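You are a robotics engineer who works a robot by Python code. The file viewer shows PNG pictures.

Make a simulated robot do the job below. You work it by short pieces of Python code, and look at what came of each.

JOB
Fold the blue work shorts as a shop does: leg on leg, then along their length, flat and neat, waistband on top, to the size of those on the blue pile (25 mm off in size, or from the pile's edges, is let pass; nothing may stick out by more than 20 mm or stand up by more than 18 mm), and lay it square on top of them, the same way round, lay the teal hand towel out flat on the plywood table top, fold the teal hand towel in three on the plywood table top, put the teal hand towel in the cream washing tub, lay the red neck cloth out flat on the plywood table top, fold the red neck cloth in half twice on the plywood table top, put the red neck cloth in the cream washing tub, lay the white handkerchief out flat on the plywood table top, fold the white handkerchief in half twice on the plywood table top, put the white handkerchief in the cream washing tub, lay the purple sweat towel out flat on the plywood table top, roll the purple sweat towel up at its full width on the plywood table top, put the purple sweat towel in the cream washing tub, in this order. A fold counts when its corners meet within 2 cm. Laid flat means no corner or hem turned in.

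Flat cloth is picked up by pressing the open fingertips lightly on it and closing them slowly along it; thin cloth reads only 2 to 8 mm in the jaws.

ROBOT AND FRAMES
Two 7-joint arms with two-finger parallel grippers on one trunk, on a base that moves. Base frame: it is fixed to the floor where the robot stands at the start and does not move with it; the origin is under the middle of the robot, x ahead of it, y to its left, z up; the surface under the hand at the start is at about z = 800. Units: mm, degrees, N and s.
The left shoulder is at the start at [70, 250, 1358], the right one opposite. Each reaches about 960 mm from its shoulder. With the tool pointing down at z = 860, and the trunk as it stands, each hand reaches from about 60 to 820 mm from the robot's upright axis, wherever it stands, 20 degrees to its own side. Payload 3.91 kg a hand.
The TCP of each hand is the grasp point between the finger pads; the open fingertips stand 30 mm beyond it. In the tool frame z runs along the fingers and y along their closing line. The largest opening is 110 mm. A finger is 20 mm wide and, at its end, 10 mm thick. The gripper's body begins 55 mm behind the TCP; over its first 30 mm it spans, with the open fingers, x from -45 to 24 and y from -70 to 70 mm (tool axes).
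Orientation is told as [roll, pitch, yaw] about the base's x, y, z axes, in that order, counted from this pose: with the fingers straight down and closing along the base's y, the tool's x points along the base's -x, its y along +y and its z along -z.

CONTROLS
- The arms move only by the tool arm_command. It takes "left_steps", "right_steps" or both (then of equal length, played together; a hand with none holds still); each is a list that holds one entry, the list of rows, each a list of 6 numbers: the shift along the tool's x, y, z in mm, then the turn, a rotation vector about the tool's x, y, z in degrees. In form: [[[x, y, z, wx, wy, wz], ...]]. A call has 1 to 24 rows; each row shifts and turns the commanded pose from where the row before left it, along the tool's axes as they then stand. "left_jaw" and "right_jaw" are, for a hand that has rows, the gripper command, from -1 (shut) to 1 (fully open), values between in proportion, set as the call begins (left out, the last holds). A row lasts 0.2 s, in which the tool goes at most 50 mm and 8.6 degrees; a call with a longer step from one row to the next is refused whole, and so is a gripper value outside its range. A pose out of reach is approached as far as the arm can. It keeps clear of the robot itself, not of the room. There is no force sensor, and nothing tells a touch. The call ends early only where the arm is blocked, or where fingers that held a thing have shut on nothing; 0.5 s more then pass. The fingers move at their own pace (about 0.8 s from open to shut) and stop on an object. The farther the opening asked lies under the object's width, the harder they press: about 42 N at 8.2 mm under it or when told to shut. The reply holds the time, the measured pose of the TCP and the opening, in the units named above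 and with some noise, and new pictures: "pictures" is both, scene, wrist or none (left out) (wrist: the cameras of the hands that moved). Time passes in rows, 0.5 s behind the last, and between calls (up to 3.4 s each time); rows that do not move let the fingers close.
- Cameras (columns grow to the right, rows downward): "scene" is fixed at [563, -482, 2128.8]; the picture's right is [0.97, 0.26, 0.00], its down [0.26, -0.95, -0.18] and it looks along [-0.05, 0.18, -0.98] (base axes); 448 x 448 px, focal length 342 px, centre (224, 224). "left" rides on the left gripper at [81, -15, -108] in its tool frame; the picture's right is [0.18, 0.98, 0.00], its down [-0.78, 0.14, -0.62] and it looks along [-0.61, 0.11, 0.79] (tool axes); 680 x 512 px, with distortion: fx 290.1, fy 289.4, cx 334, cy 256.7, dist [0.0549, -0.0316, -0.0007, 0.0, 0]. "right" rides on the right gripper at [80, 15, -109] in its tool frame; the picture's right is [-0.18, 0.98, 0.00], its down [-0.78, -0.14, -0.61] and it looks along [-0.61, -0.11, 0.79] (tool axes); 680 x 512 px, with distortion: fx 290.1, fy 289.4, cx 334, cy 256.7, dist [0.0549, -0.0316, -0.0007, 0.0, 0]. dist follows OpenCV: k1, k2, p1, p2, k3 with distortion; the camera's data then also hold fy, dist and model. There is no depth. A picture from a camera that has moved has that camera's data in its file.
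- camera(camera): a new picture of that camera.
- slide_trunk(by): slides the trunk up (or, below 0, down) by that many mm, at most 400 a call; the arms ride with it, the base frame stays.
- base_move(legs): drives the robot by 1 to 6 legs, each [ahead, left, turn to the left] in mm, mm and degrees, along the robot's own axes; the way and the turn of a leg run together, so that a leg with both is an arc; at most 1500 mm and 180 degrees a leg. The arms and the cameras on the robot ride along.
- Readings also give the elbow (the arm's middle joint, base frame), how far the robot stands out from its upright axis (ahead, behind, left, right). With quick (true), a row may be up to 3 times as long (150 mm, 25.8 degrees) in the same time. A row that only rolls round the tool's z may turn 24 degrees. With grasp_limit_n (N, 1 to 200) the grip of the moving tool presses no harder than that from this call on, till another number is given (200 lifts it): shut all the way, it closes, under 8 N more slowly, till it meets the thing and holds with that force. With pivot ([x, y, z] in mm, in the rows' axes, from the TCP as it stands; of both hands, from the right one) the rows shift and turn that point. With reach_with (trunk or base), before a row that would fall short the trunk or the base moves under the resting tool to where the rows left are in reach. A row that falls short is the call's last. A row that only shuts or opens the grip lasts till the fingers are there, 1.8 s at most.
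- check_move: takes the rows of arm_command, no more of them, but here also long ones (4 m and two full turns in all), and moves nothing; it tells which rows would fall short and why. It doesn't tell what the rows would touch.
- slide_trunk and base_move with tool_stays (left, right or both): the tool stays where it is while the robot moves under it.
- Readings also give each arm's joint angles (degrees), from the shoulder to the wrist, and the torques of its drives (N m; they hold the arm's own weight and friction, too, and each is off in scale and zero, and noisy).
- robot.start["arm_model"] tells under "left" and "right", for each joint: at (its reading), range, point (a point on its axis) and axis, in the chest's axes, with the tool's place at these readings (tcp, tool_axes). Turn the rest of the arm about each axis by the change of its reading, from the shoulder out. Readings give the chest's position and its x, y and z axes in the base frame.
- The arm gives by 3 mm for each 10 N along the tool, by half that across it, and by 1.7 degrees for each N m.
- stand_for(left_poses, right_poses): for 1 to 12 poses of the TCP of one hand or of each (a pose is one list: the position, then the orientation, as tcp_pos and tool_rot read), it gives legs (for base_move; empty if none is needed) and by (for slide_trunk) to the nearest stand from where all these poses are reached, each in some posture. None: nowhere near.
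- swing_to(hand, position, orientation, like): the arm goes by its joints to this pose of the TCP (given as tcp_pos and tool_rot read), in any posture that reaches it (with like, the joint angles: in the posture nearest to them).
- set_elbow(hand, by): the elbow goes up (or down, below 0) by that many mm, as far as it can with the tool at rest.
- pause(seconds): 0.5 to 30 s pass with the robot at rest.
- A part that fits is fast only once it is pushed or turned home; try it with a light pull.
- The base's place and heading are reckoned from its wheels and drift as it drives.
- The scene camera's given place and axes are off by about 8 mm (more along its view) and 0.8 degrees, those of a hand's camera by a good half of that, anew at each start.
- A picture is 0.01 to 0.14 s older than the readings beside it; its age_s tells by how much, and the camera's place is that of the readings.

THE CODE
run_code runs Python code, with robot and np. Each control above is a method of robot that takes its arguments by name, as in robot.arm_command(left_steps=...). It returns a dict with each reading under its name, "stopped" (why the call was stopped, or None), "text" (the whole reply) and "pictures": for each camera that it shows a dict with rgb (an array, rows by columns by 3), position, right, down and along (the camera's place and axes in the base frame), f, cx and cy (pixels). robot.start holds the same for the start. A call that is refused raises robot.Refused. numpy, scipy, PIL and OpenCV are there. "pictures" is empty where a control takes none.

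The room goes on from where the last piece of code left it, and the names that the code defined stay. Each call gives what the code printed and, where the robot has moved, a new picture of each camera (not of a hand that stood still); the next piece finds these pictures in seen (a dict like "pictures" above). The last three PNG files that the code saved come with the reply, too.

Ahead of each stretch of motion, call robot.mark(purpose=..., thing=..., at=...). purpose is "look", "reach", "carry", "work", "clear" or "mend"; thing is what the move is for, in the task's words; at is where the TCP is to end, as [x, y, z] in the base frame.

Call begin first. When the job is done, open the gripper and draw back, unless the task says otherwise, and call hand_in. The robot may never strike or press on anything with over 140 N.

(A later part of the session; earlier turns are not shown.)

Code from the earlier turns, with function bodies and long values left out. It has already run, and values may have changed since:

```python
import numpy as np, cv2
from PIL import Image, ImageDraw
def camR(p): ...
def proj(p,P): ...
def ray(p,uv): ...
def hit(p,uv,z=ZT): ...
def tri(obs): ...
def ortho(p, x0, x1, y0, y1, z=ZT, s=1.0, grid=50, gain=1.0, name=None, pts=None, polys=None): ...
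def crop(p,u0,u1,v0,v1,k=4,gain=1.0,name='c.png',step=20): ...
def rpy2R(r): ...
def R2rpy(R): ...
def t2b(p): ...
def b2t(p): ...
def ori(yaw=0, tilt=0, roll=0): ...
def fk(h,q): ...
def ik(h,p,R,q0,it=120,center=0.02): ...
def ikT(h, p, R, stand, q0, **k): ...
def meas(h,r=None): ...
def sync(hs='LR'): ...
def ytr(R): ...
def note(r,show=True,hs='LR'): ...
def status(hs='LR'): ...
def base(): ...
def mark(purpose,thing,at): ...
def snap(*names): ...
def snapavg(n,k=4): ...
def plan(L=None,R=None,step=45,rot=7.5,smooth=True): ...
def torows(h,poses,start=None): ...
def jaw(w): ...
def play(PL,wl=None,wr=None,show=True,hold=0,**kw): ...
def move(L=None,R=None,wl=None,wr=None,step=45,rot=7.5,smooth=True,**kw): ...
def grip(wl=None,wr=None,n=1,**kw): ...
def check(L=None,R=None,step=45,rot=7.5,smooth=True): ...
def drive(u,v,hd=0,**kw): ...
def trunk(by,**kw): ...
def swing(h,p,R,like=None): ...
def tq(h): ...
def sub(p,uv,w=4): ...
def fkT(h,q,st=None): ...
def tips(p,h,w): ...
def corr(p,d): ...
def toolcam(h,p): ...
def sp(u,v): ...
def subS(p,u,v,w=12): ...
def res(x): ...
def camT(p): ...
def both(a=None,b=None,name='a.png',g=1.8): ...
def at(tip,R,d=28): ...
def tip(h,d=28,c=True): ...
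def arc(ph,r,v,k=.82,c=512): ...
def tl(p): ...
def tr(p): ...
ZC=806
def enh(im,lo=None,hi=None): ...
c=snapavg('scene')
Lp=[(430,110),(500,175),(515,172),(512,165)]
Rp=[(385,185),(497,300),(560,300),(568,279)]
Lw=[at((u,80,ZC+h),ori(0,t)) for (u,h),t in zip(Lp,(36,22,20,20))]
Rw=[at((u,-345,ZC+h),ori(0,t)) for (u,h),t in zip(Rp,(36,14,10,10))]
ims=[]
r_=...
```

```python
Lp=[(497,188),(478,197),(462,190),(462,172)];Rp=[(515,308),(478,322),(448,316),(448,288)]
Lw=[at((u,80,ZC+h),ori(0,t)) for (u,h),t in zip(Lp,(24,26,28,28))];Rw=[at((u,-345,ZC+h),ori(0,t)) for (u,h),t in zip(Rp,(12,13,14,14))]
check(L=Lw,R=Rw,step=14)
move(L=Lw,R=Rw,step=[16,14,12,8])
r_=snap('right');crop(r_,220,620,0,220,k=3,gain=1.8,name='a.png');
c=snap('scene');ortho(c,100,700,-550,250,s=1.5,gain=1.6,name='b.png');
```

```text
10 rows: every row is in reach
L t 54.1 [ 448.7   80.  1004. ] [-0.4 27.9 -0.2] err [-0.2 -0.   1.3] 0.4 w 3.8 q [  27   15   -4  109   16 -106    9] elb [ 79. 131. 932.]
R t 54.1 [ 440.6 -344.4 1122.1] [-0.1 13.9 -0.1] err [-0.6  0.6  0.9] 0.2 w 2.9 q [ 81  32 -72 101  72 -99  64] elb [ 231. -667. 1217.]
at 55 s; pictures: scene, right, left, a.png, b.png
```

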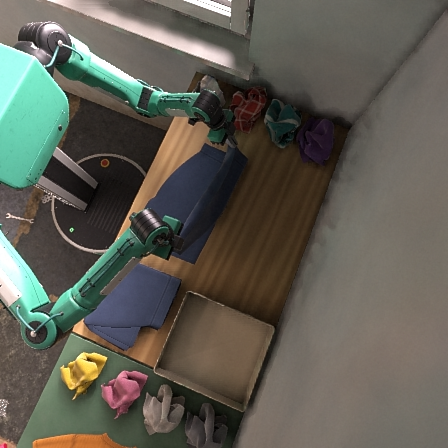

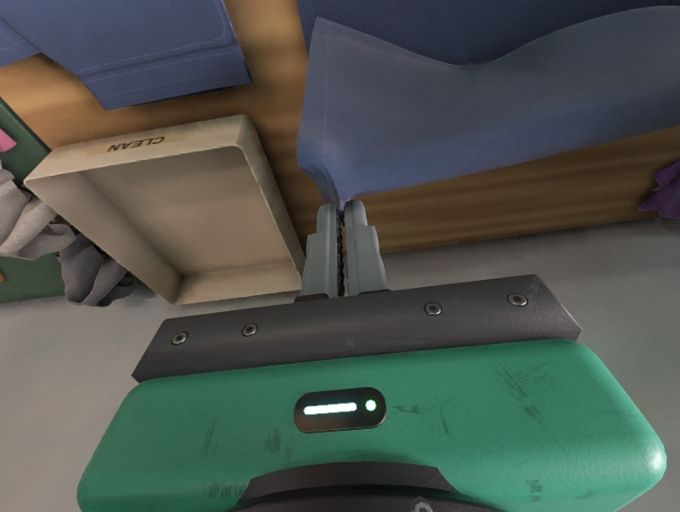

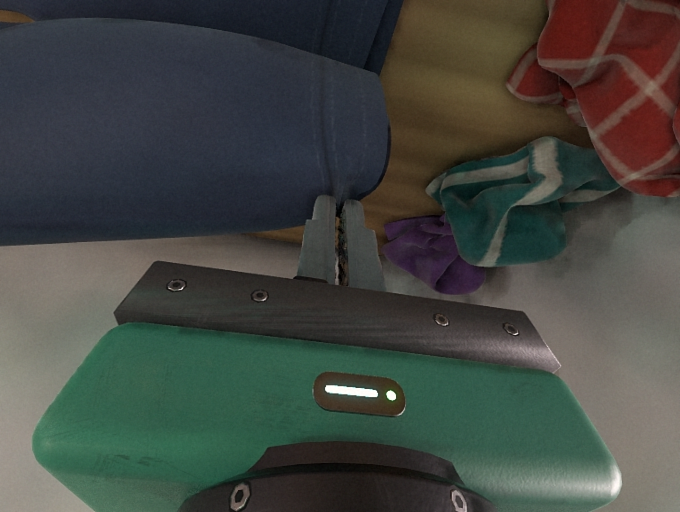

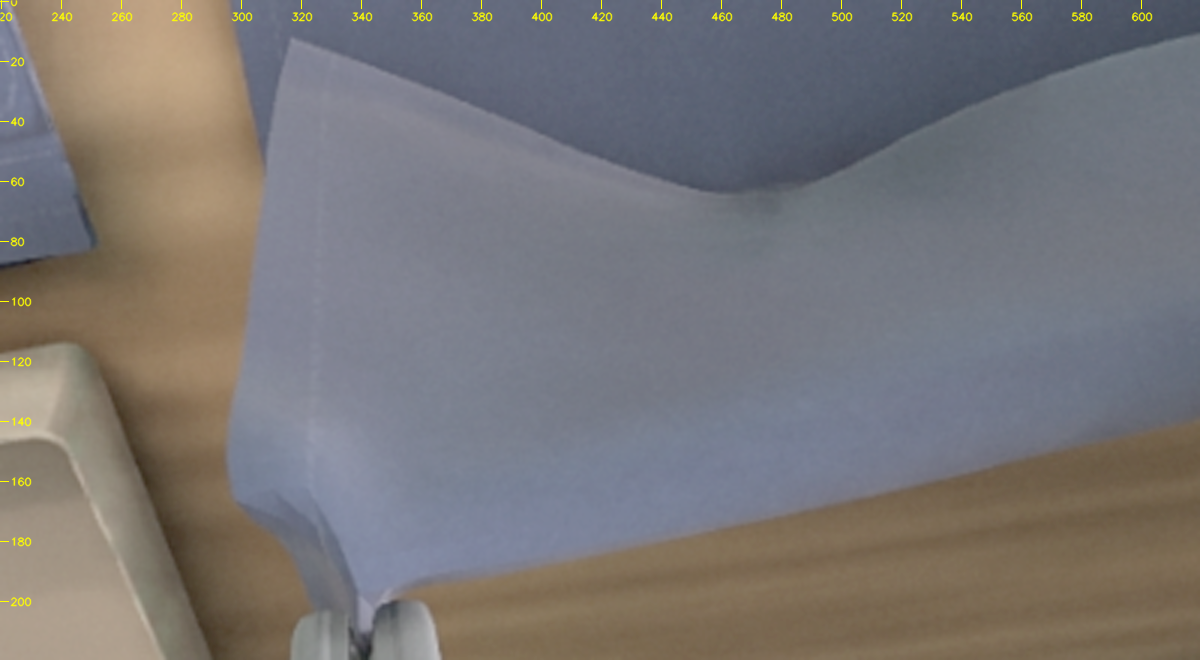

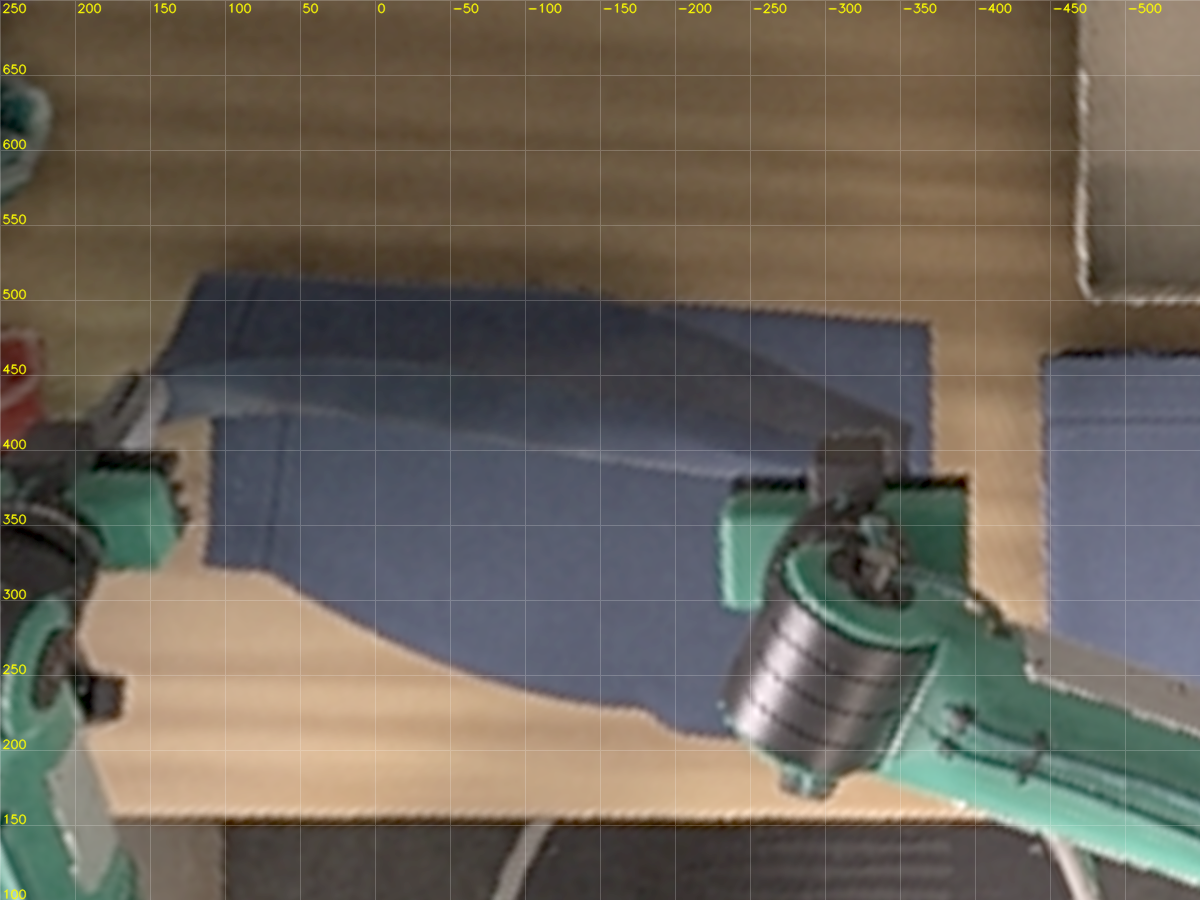

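```python
Lp=[(505,180),(540,160),(565,135)];Rp=[(510,296),(558,268),(598,222)]
Lw=[at((u,80,ZC+h),ori(0,t)) for (u,h),t in zip(Lp,(24,22,20))];Rw=[at((u,-345,ZC+h),ori(0,t)) for (u,h),t in zip(Rp,(14,14,14))]
move(L=Lw,R=Rw,step=[22,20,18])
r_=snap('right');crop(r_,220,620,0,220,k=3,gain=1.8,name='a.png');
mark('work','blue work shorts',(335,80,850))
move(L=[at((470,80,ZC+135),ori(0,30))],R=[at((442,-346,ZC+218),ori(0,24))],step=22)
c=snapavg('scene',3);ortho(c,100,700,-550,250,s=1.5,gain=1.6,name='b.png');
```

```text
L t 58.0 [555.   79.5 968.5] [-0.3 20.1  0.1] err [-0.5 -0.5  1.2] 0.3 w 3.8 q [ 41  12  -8  80  15 -99   6] elb [155. 113. 985.]
R t 58.0 [ 590.5 -344.6 1056.2] [-0.1 14.   0.1] err [-0.7  0.4  1. ] 0.1 w 2.9 q [ 79  20 -74  67  66 -87  44] elb [ 262. -589. 1204.]
L t 60.2 [455.2  79.5 966.4] [-0.2 30.  -0.2] err [-0.8 -0.5  1.2] 0.3 w 3.8 q [ 24  14  -4 106  14 -98   8] elb [ 57. 128. 920.]
R t 60.2 [ 429.8 -346.1 1049.9] [-0.1 24.1  0.3] err [-0.8 -0.1  0.3] 0.3 w 2.9 q [ 73  36 -76 109  56 -90  69] elb [ 209. -687. 1175.]
at 60 s; pictures: scene, right, left, a.png, b.png
```

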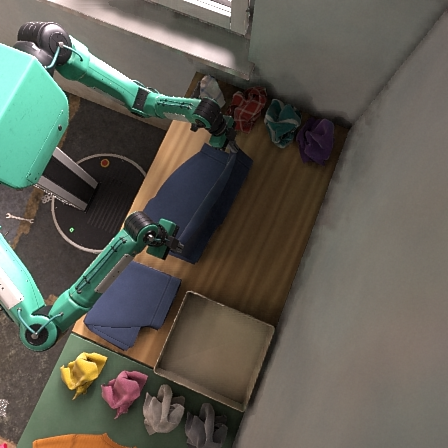

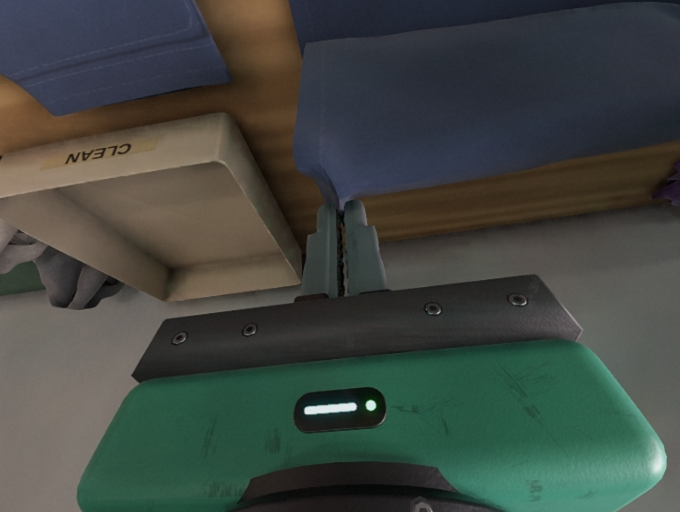

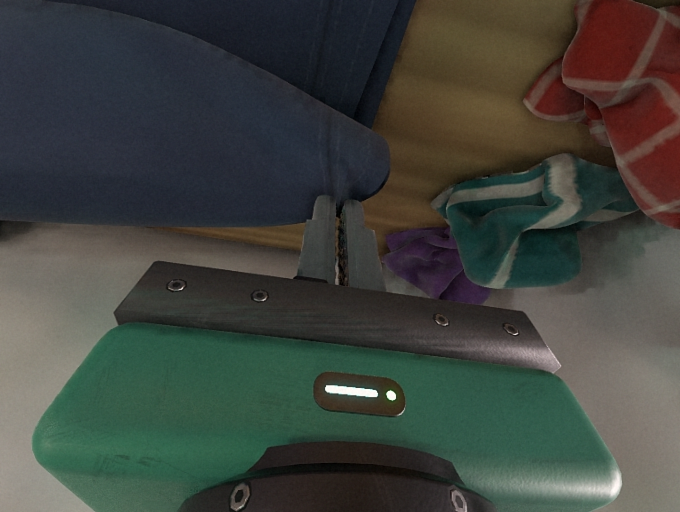

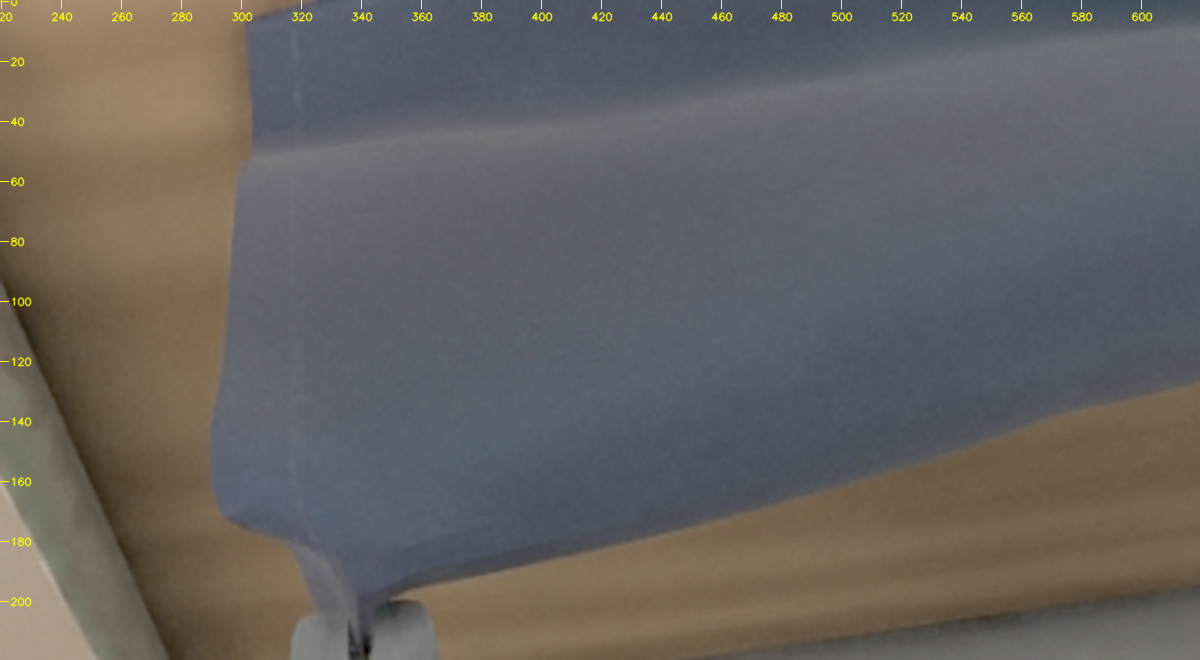

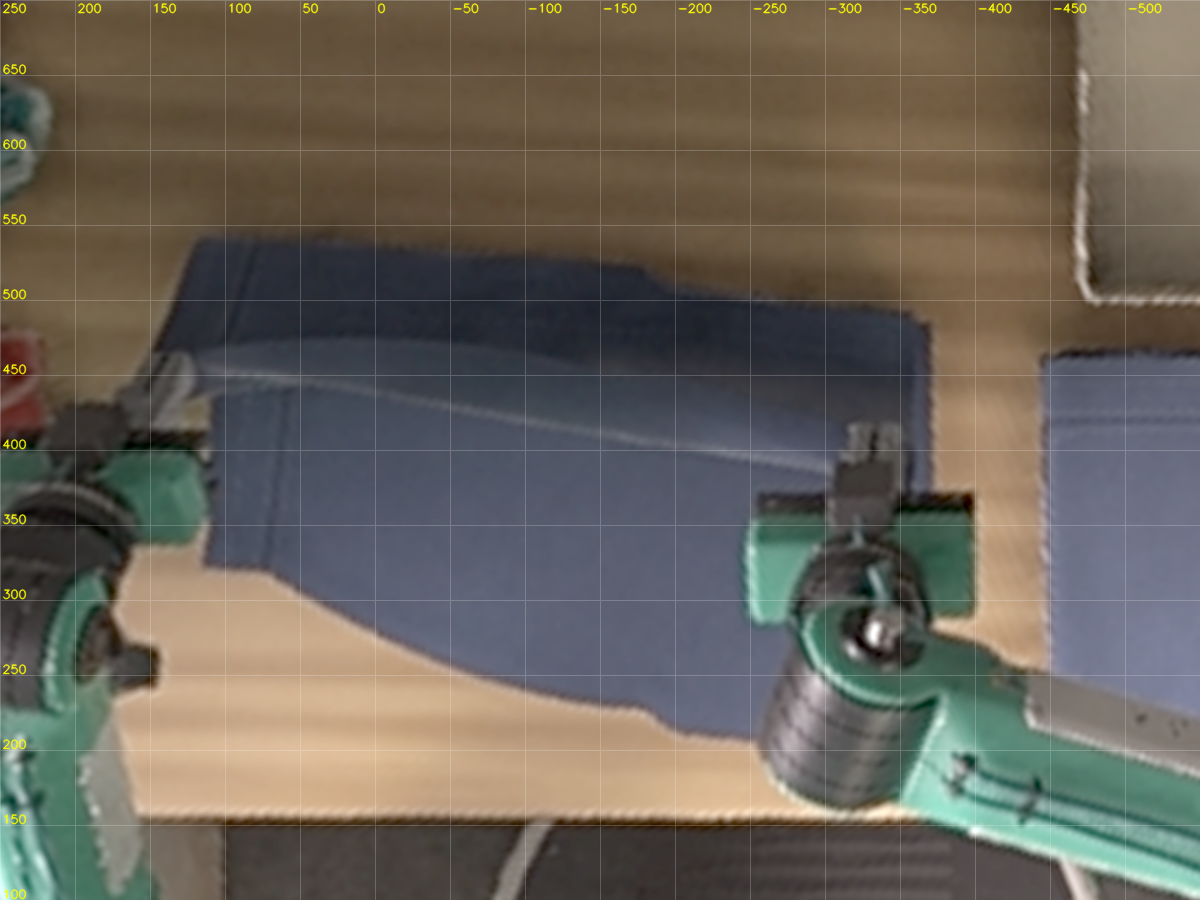

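```python
move(L=[at((420,80,ZC+92),ori(0,38)),at((357,80,ZC+30),ori(0,50))],R=[at((368,-347,ZC+146),ori(0,38)),at((266,-348,ZC+44),ori(0,60))],step=[28,28])
c=snapavg('scene',4);ortho(c,100,700,-550,250,s=1.5,gain=1.6,name='a.png')
im=ortho(c,170,560,-420,150,s=2.5,grid=0);Image.fromarray(enh(im,40,130)).save('b.png')
```

```text
L t 63.4 [334.   78.9 854.4] [-0.1 50.1 -0.2] err [-1.6 -1.1  0.4] 0.3 w 3.8 q [-11  13  -1 120   7 -58   8] elb [-169.  122.  882.]
R t 63.4 [ 239.6 -347.1  863.7] [ 0.3 60.1  0.2] err [-2.2  0.9 -0.3] 0.4 w 2.9 q [  45   40 -105  127  -25  -91  102] elb [ 108. -709. 1036.]
at 64 s; pictures: scene, right, left, a.png, b.png
```

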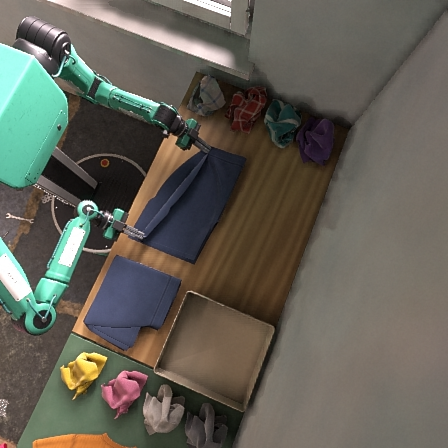

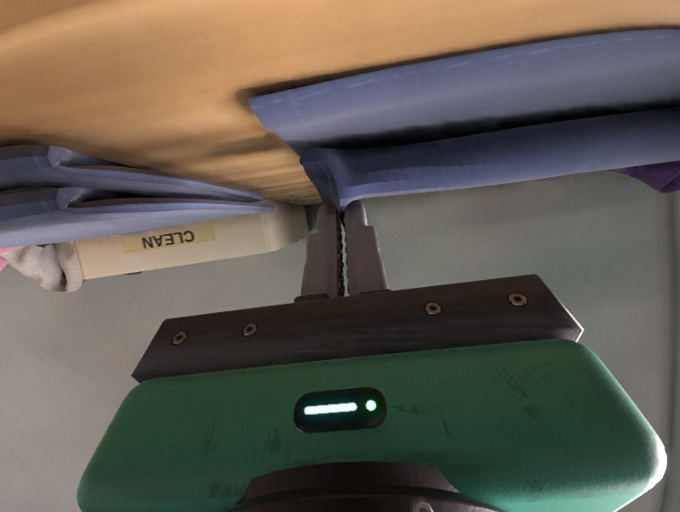

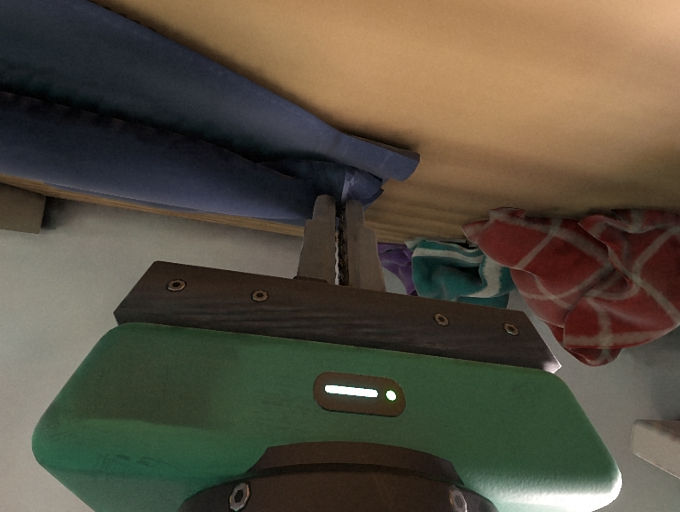

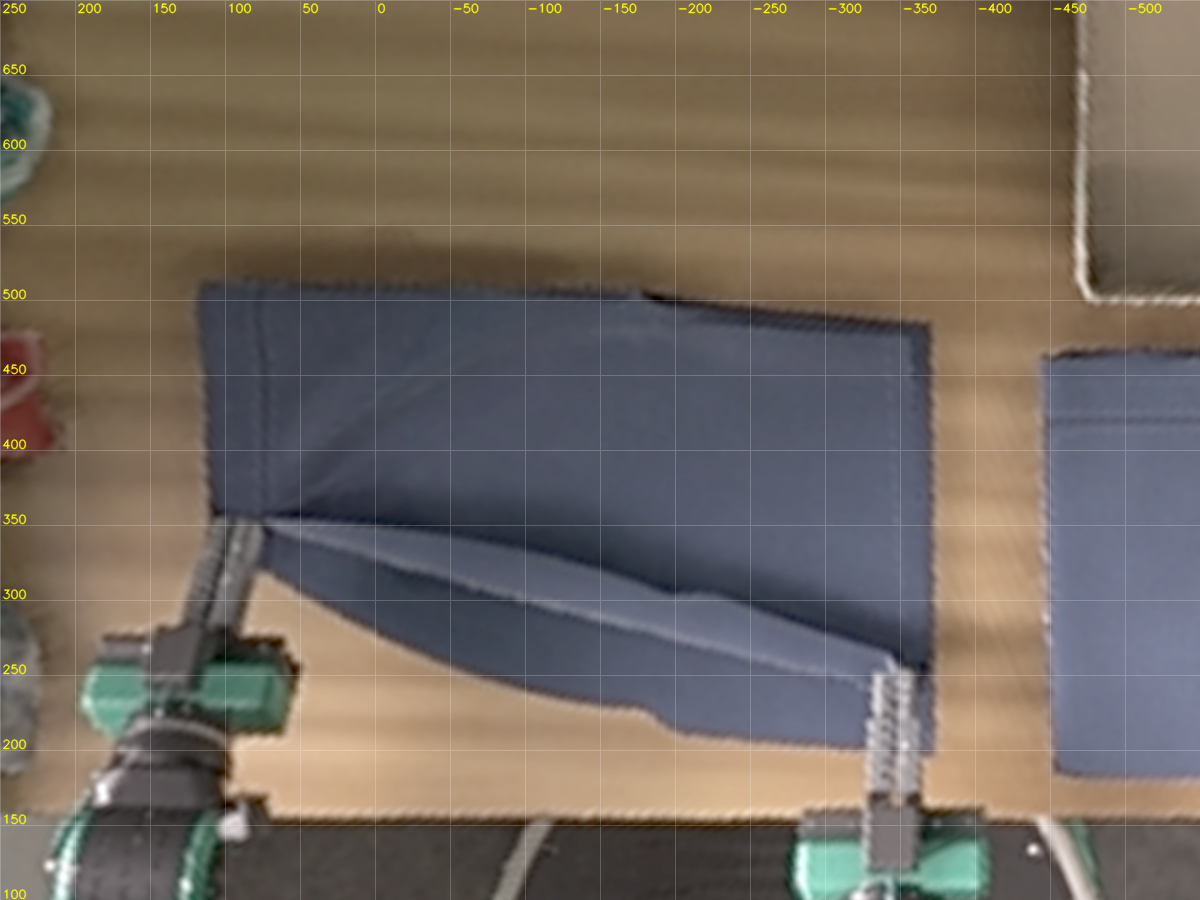

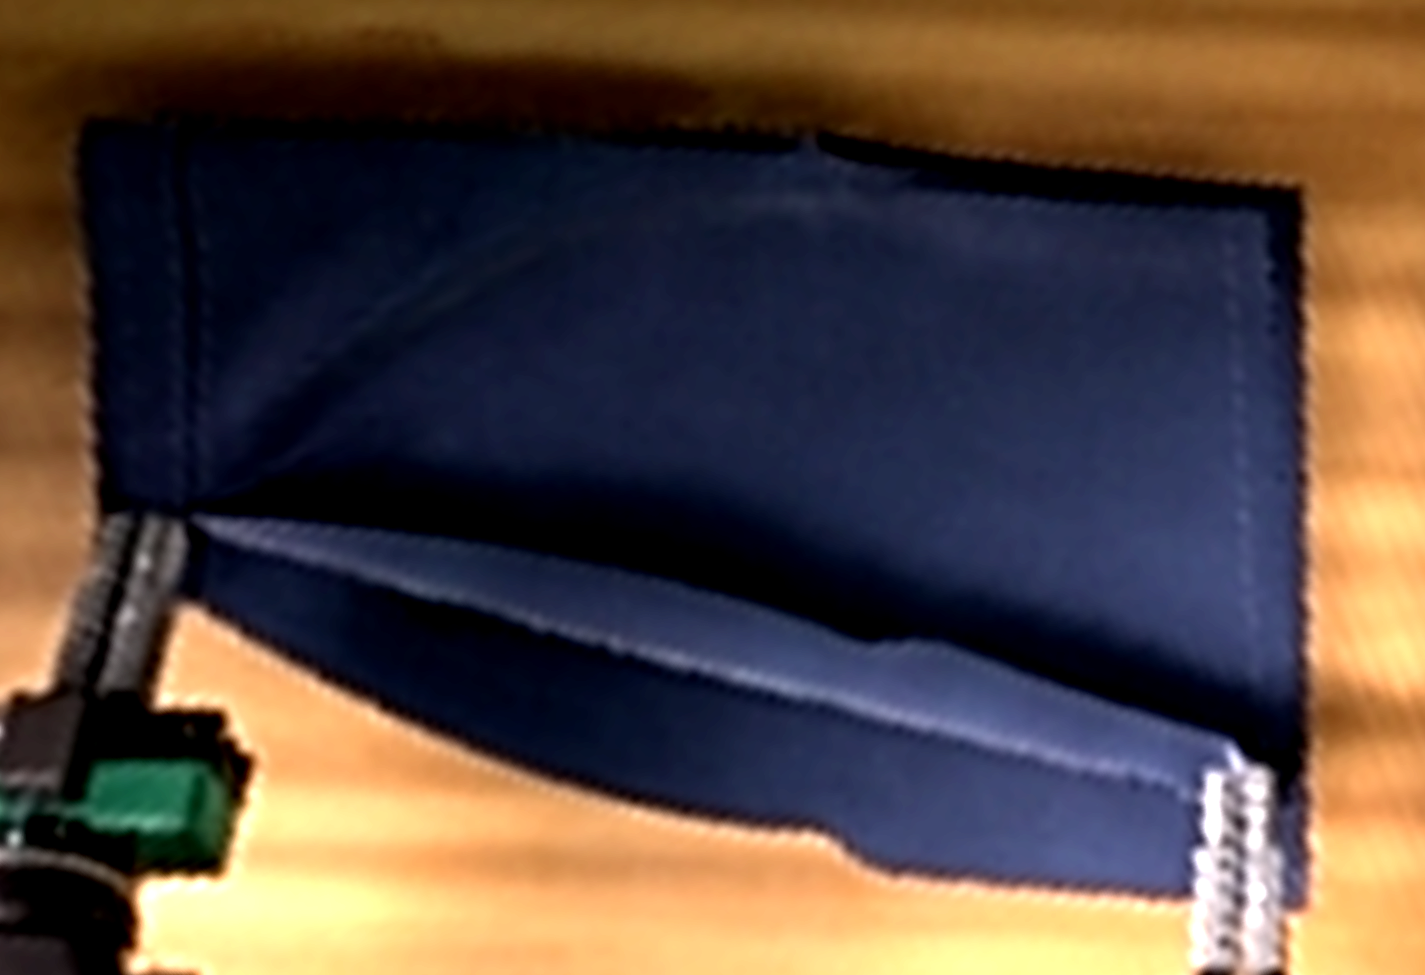

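```python
mark('clear','blue work shorts',(260,80,900))
grip(wl=30,wr=30)
c=snap('scene');ortho(c,100,700,-550,250,s=1.5,gain=1.6,name='a.png')
move(L=[at((300,80,ZC+36),ori(0,48)),at((265,80,ZC+90),ori(0,35))],R=[at((205,-348,ZC+46),ori(0,56)),at((165,-348,ZC+95),ori(0,42))],step=[22,35])
c=snapavg('scene',4);ortho(c,100,700,-550,250,s=1.5,gain=1.6,name='b.png');
```

```text
L t 64.5 [334.3  79.8 854.3] [-0.1 50.1 -0.2] err [-1.2 -0.2  0.3] 0.3 w 29.8 q [-11  13  -1 120   7 -58   8] elb [-169.  123.  882.]
R t 64.5 [ 241.4 -348.3  863.9] [-0.2 60.   0.2] err [-0.3 -0.3 -0.1] 0.3 w 29.8 q [  45   40 -104  127  -24  -91  102] elb [ 108. -709. 1036.]
L t 66.4 [247.8  80.5 919.2] [-0.  35.2  0.2] err [-1.1  0.5  0.3] 0.3 w 29.8 q [-12  17   1 137  12 -88  11] elb [-178.  147.  891.]
R t 66.4 [ 148.5 -347.   915.5] [ 0.1 43.1 -0.1] err [ 2.2  1.  -6.3] 1.1 w 29.8 q [  42   39 -101  144   -8 -105   96] elb [ 101. -707. 1028.]
at 66 s; pictures: scene, right, left, a.png, b.png
```

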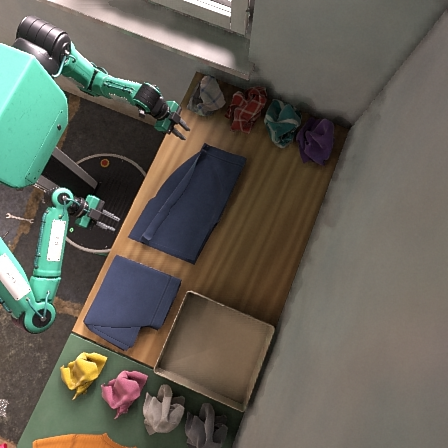

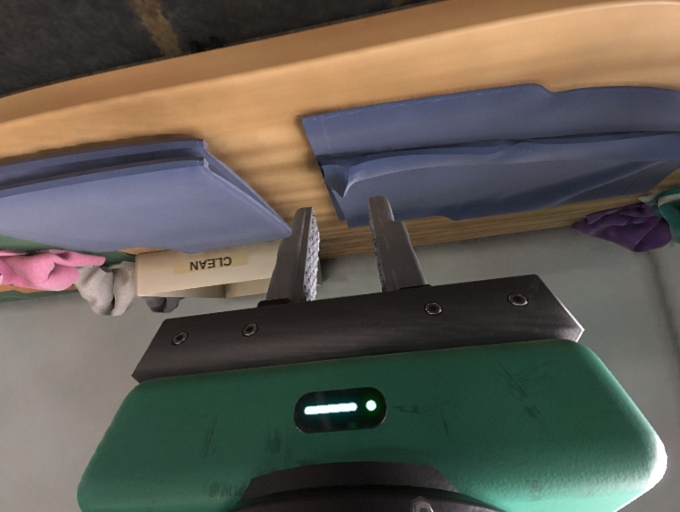

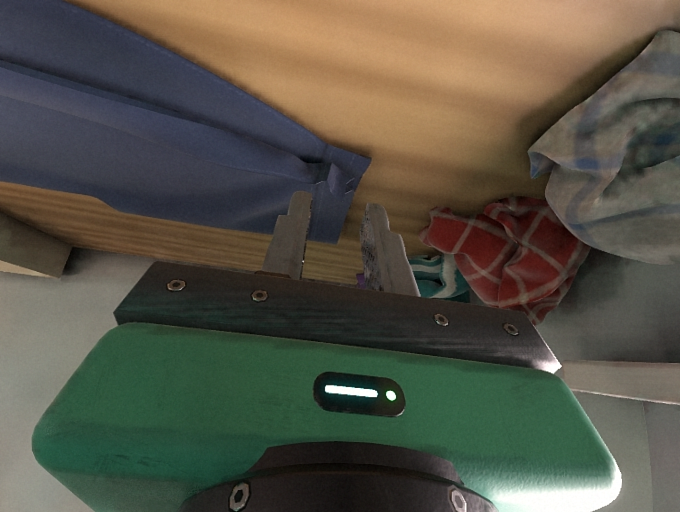

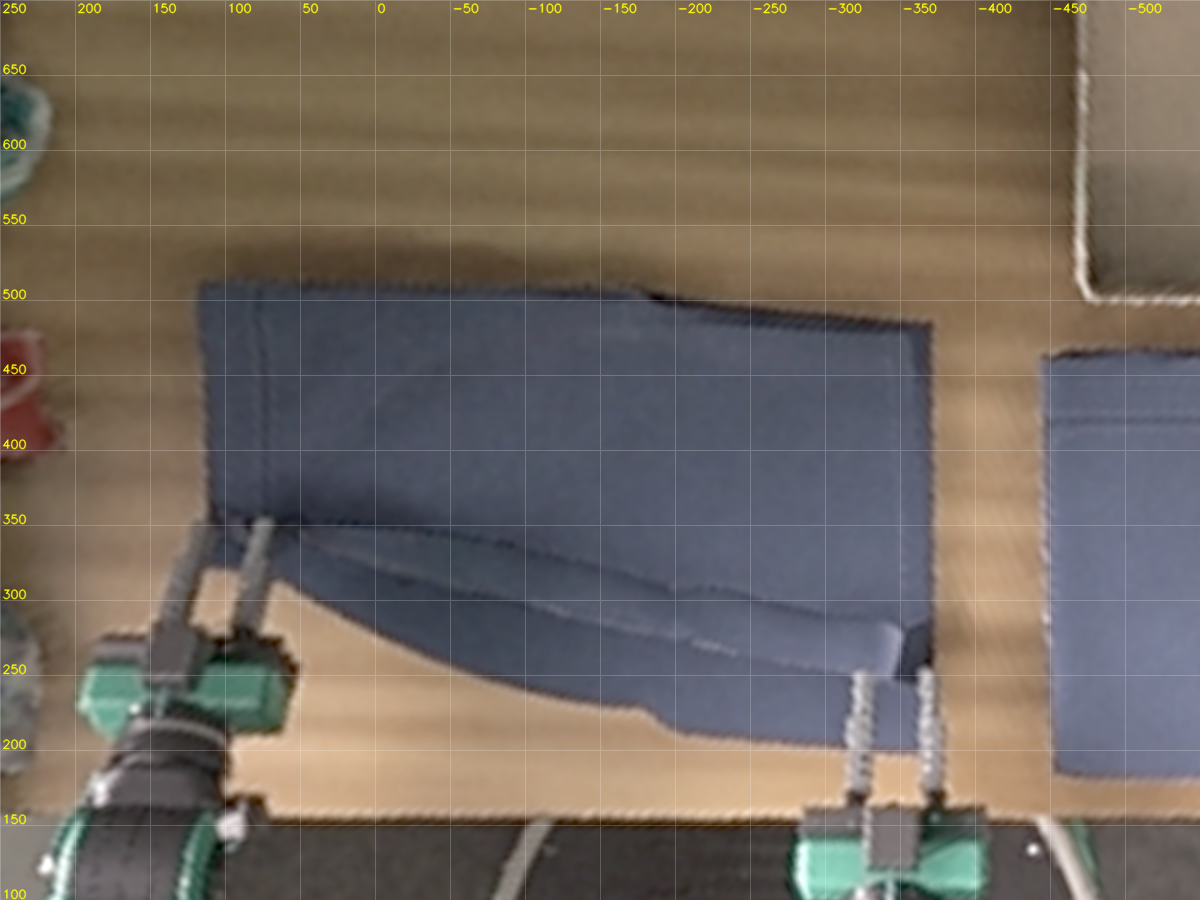

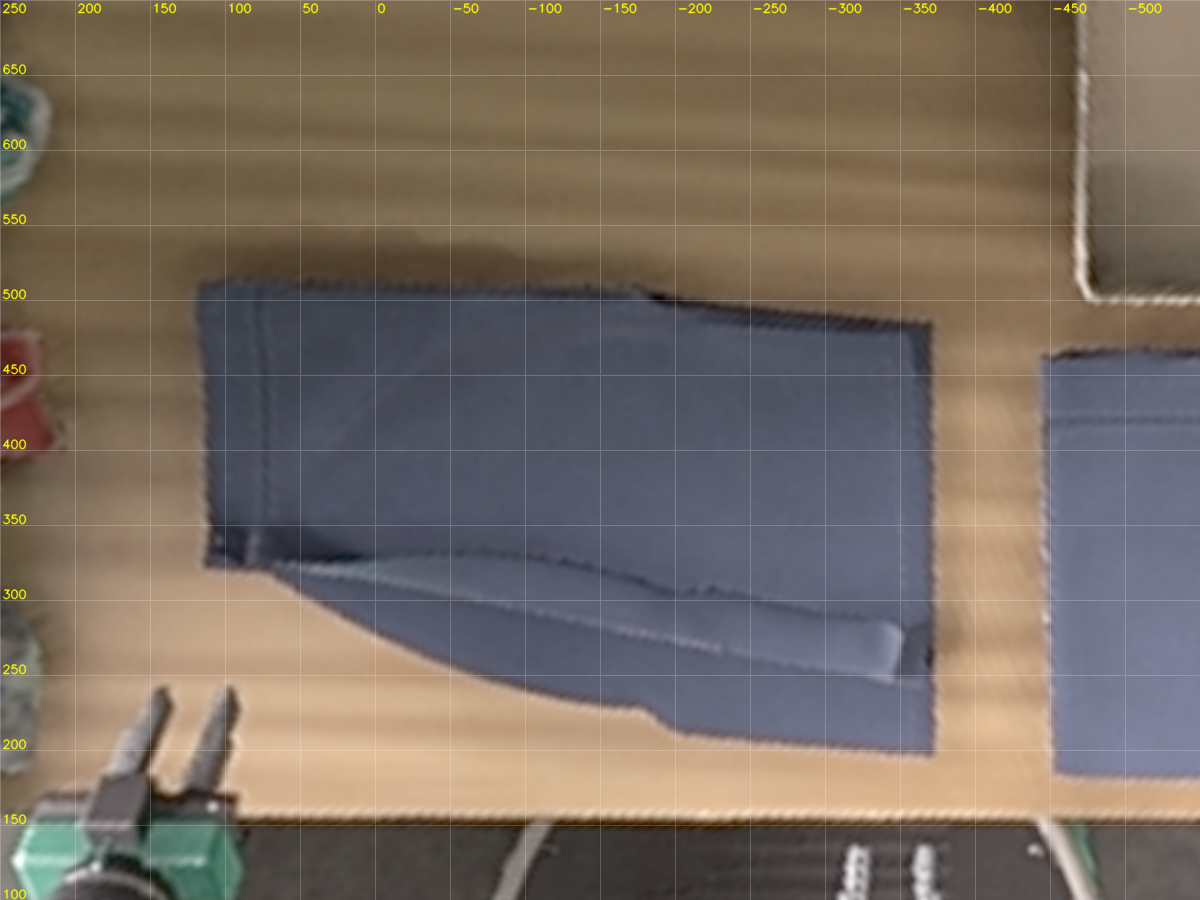

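```python
sync('R')
r_=snapavg('right');crop(r_,280,680,60,260,k=3.5,gain=1.3,name='a.png');
l_=snapavg('left');crop(l_,0,400,20,260,k=3.5,gain=1.6,name='b.png');
Image.fromarray(np.vstack([ortho(r_,180,420,-420,150,z=815,s=2.4,gain=1.3),ortho(l_,180,420,-420,150,z=815,s=2.4,gain=1.6)])).save('c.png')
```

```text
at 66 s; pictures: a.png, b.png, c.png
```

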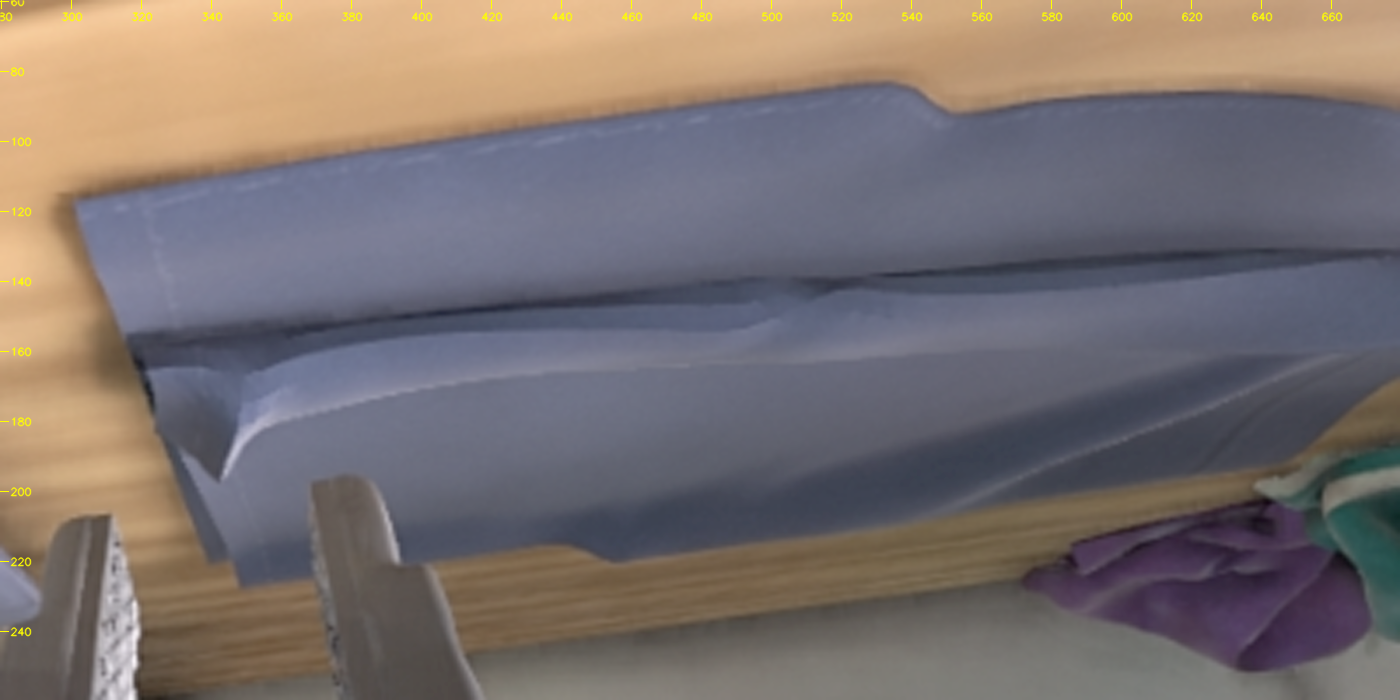

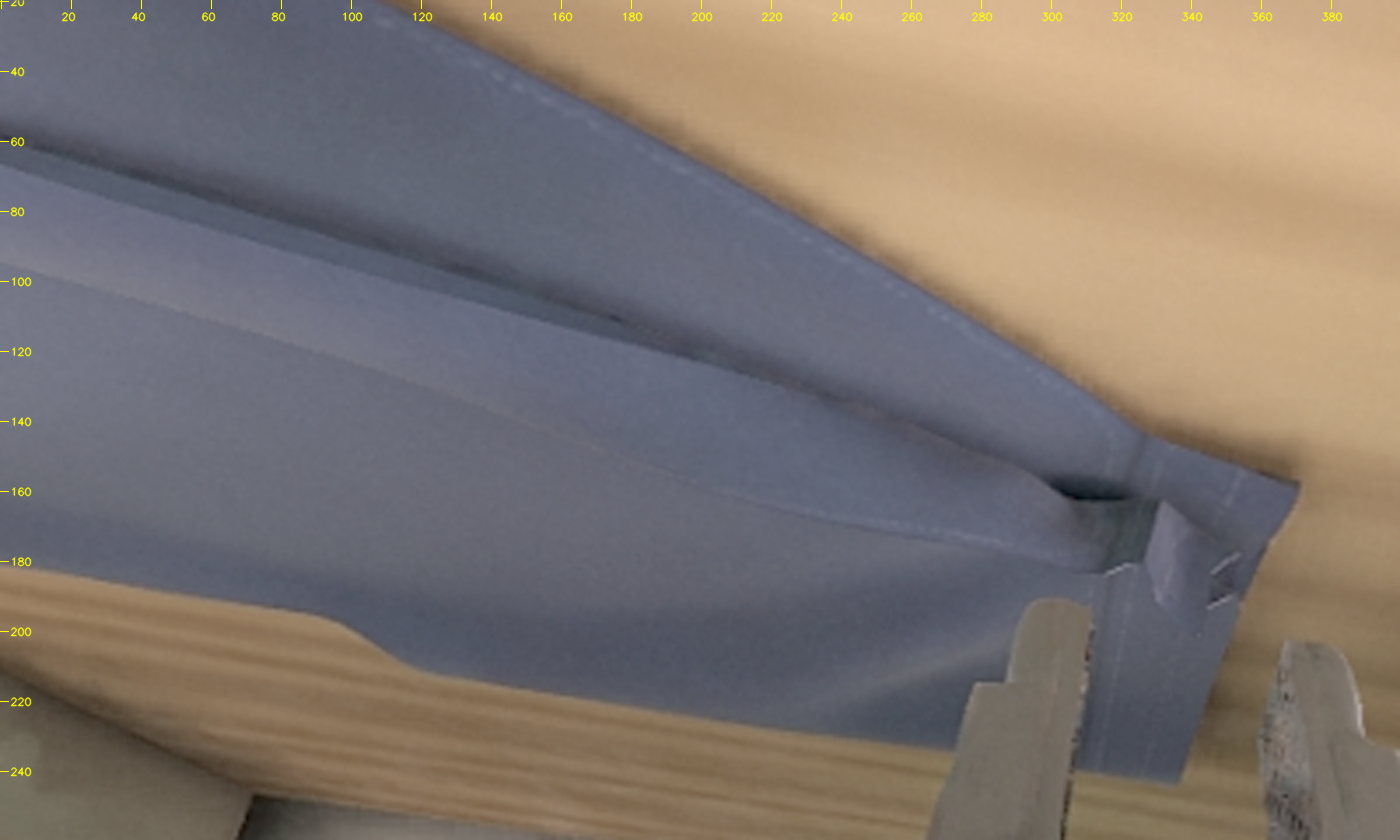

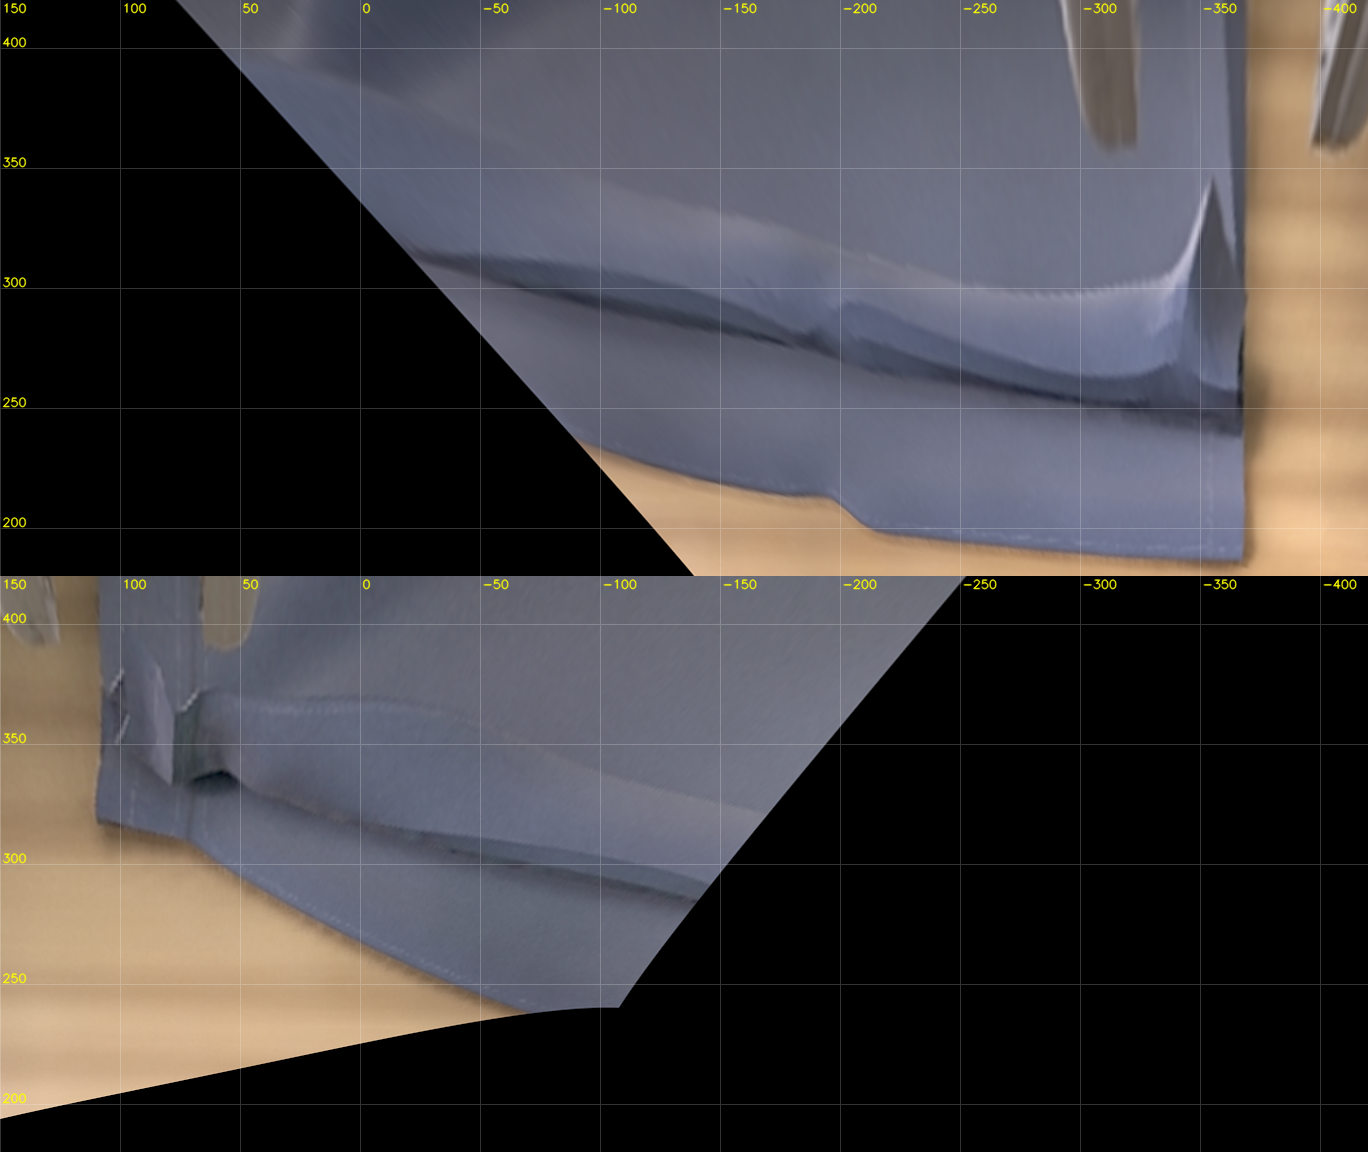

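```python
mark('mend','blue work shorts',(330,-270,843))
trunk(90)
Lw=[((368,-45,880),ori(-3,0)),((368,-45,844),ori(-3,0))];Rw=[((332,-270,880),ori(-10,0)),((332,-270,843),ori(-10,0))]
check(L=Lw+[((235,-45,843),ori(-20,0))],R=Rw+[((180,-270,842),ori(-6,0))])
move(L=Lw,R=Rw,wl=100,wr=100,step=[45,12])
```

```text
L t 68.0 [ 248.2   79.5 1008.7] [-0.1 35.1  0.2] err [0. 0. 0.] 0.0 w 29.8 q [-12  17   1 137  12 -89  11] elb [-177.  146.  980.]
R t 68.0 [ 148.5 -347.4 1005.1] [-0.1 43.1 -0.2] err [0. 0. 0.] 0.0 w 29.8 q [  42   39 -101  144   -8 -105   96] elb [ 100. -707. 1117.]
base [-185.4 -221.9   -0.1 1357.7]
11 rows: every row is in reach
L t 70.5 [368.1 -45.3 844.8] [-3.   0.1 -0.3] err [ 0.1 -0.3  0.8] 0.3 w 100.2 q [  16    4  -15   88    8 -102   12] elb [ 10.  51. 979.]
R t 70.5 [ 331.2 -269.2  843.2] [-10.1   0.    0.1] err [-0.8  0.8  0.2] 0.1 w 99.8 q [ 46  21 -79  88  50 -82  76] elb [ 163. -596. 1098.]
at 70 s; pictures: scene, right, left
```

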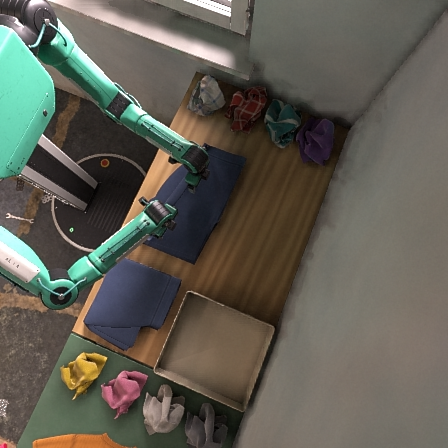

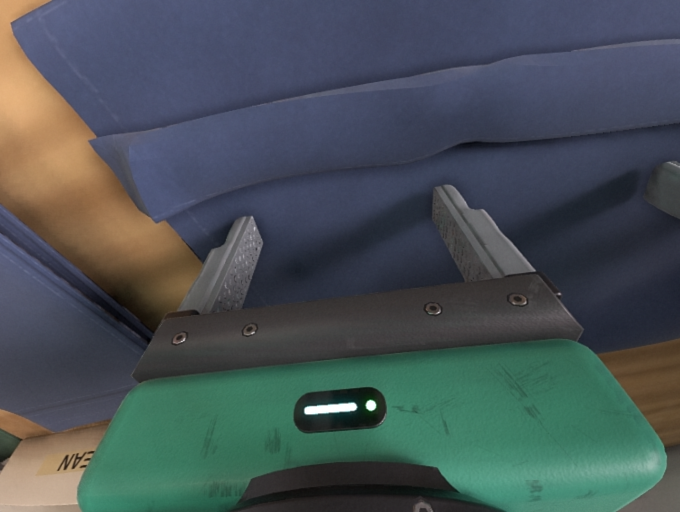

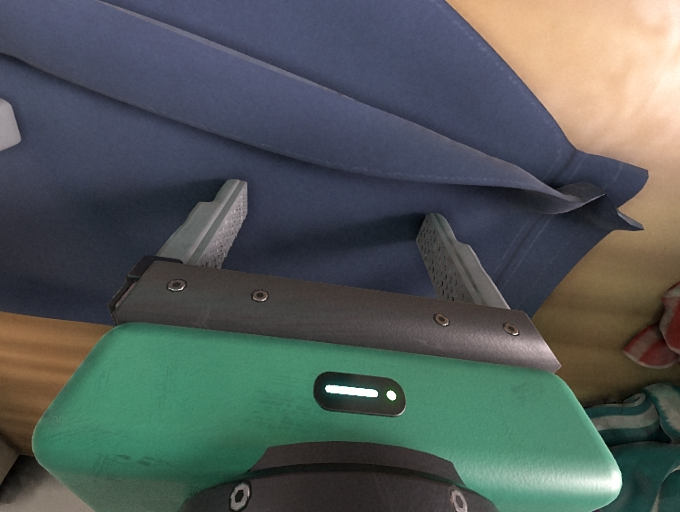

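```python
mark('mend','blue work shorts',(185,-270,843))
move(L=[((292,-45,844),ori(-13,0))],R=[((248,-270,843),ori(-8,0))],step=14)
```

```text
L t 72.2 [292.4 -45.2 845.1] [-13.    0.1  -0.2] err [ 0.4 -0.2  1.1] 0.2 w 100.2 q [   6    8  -19  101   10 -104    7] elb [-54.  78. 965.]
R t 72.2 [ 247.3 -269.9  843. ] [-8.2  0.1  0.2] err [-0.7  0.1 -0. ] 0.3 w 99.8 q [ 42  25 -82 101  45 -84  83] elb [ 135. -621. 1084.]
at 72 s; pictures: scene, right, left
```

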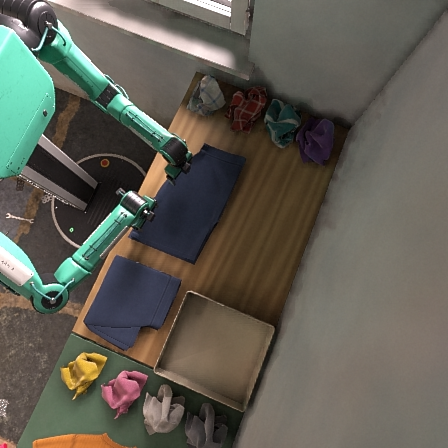

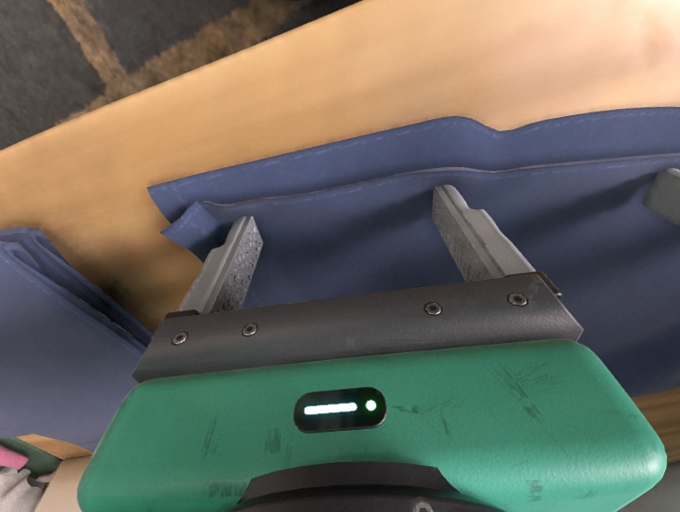

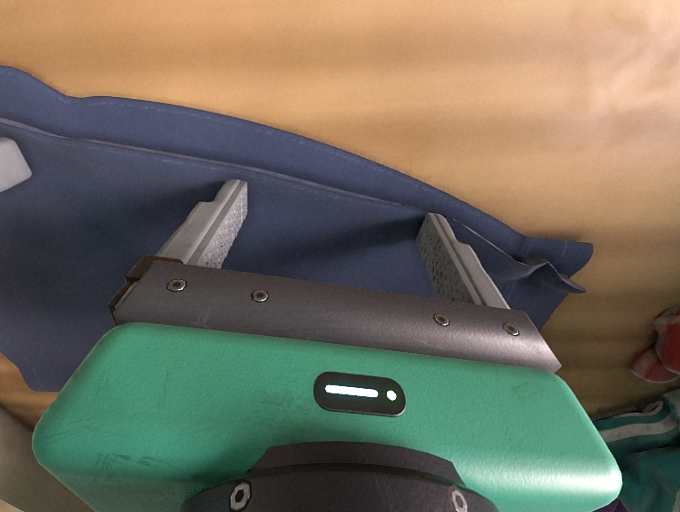

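```python
move(L=[((250,-45,844),ori(-19,0)),((228,-45,846),ori(-20,0)),((215,-45,900),ori(-20,8))],R=[((200,-270,843),ori(-6,0)),((178,-270,845),ori(-6,0)),((165,-270,900),ori(-6,8))],step=[14,14,35])
c=snapavg('scene',4);ortho(c,100,700,-550,250,s=1.5,gain=1.6,name='b.png');
```

```text
L t 74.4 [214.3 -44.7 901.1] [-20.    8.   -0.2] err [-0.7  0.3  1.1] 0.2 w 100.2 q [  -5   12  -20  122   10 -105    5] elb [-129.  110.  965.]
R t 74.4 [ 164.7 -269.7  900.6] [-5.9  7.8 -0.1] err [-0.3  0.3  0.6] 0.2 w 99.8 q [ 40  28 -86 120  34 -95  95] elb [ 119. -637. 1079.]
at 74 s; pictures: scene, right, left, b.png
```

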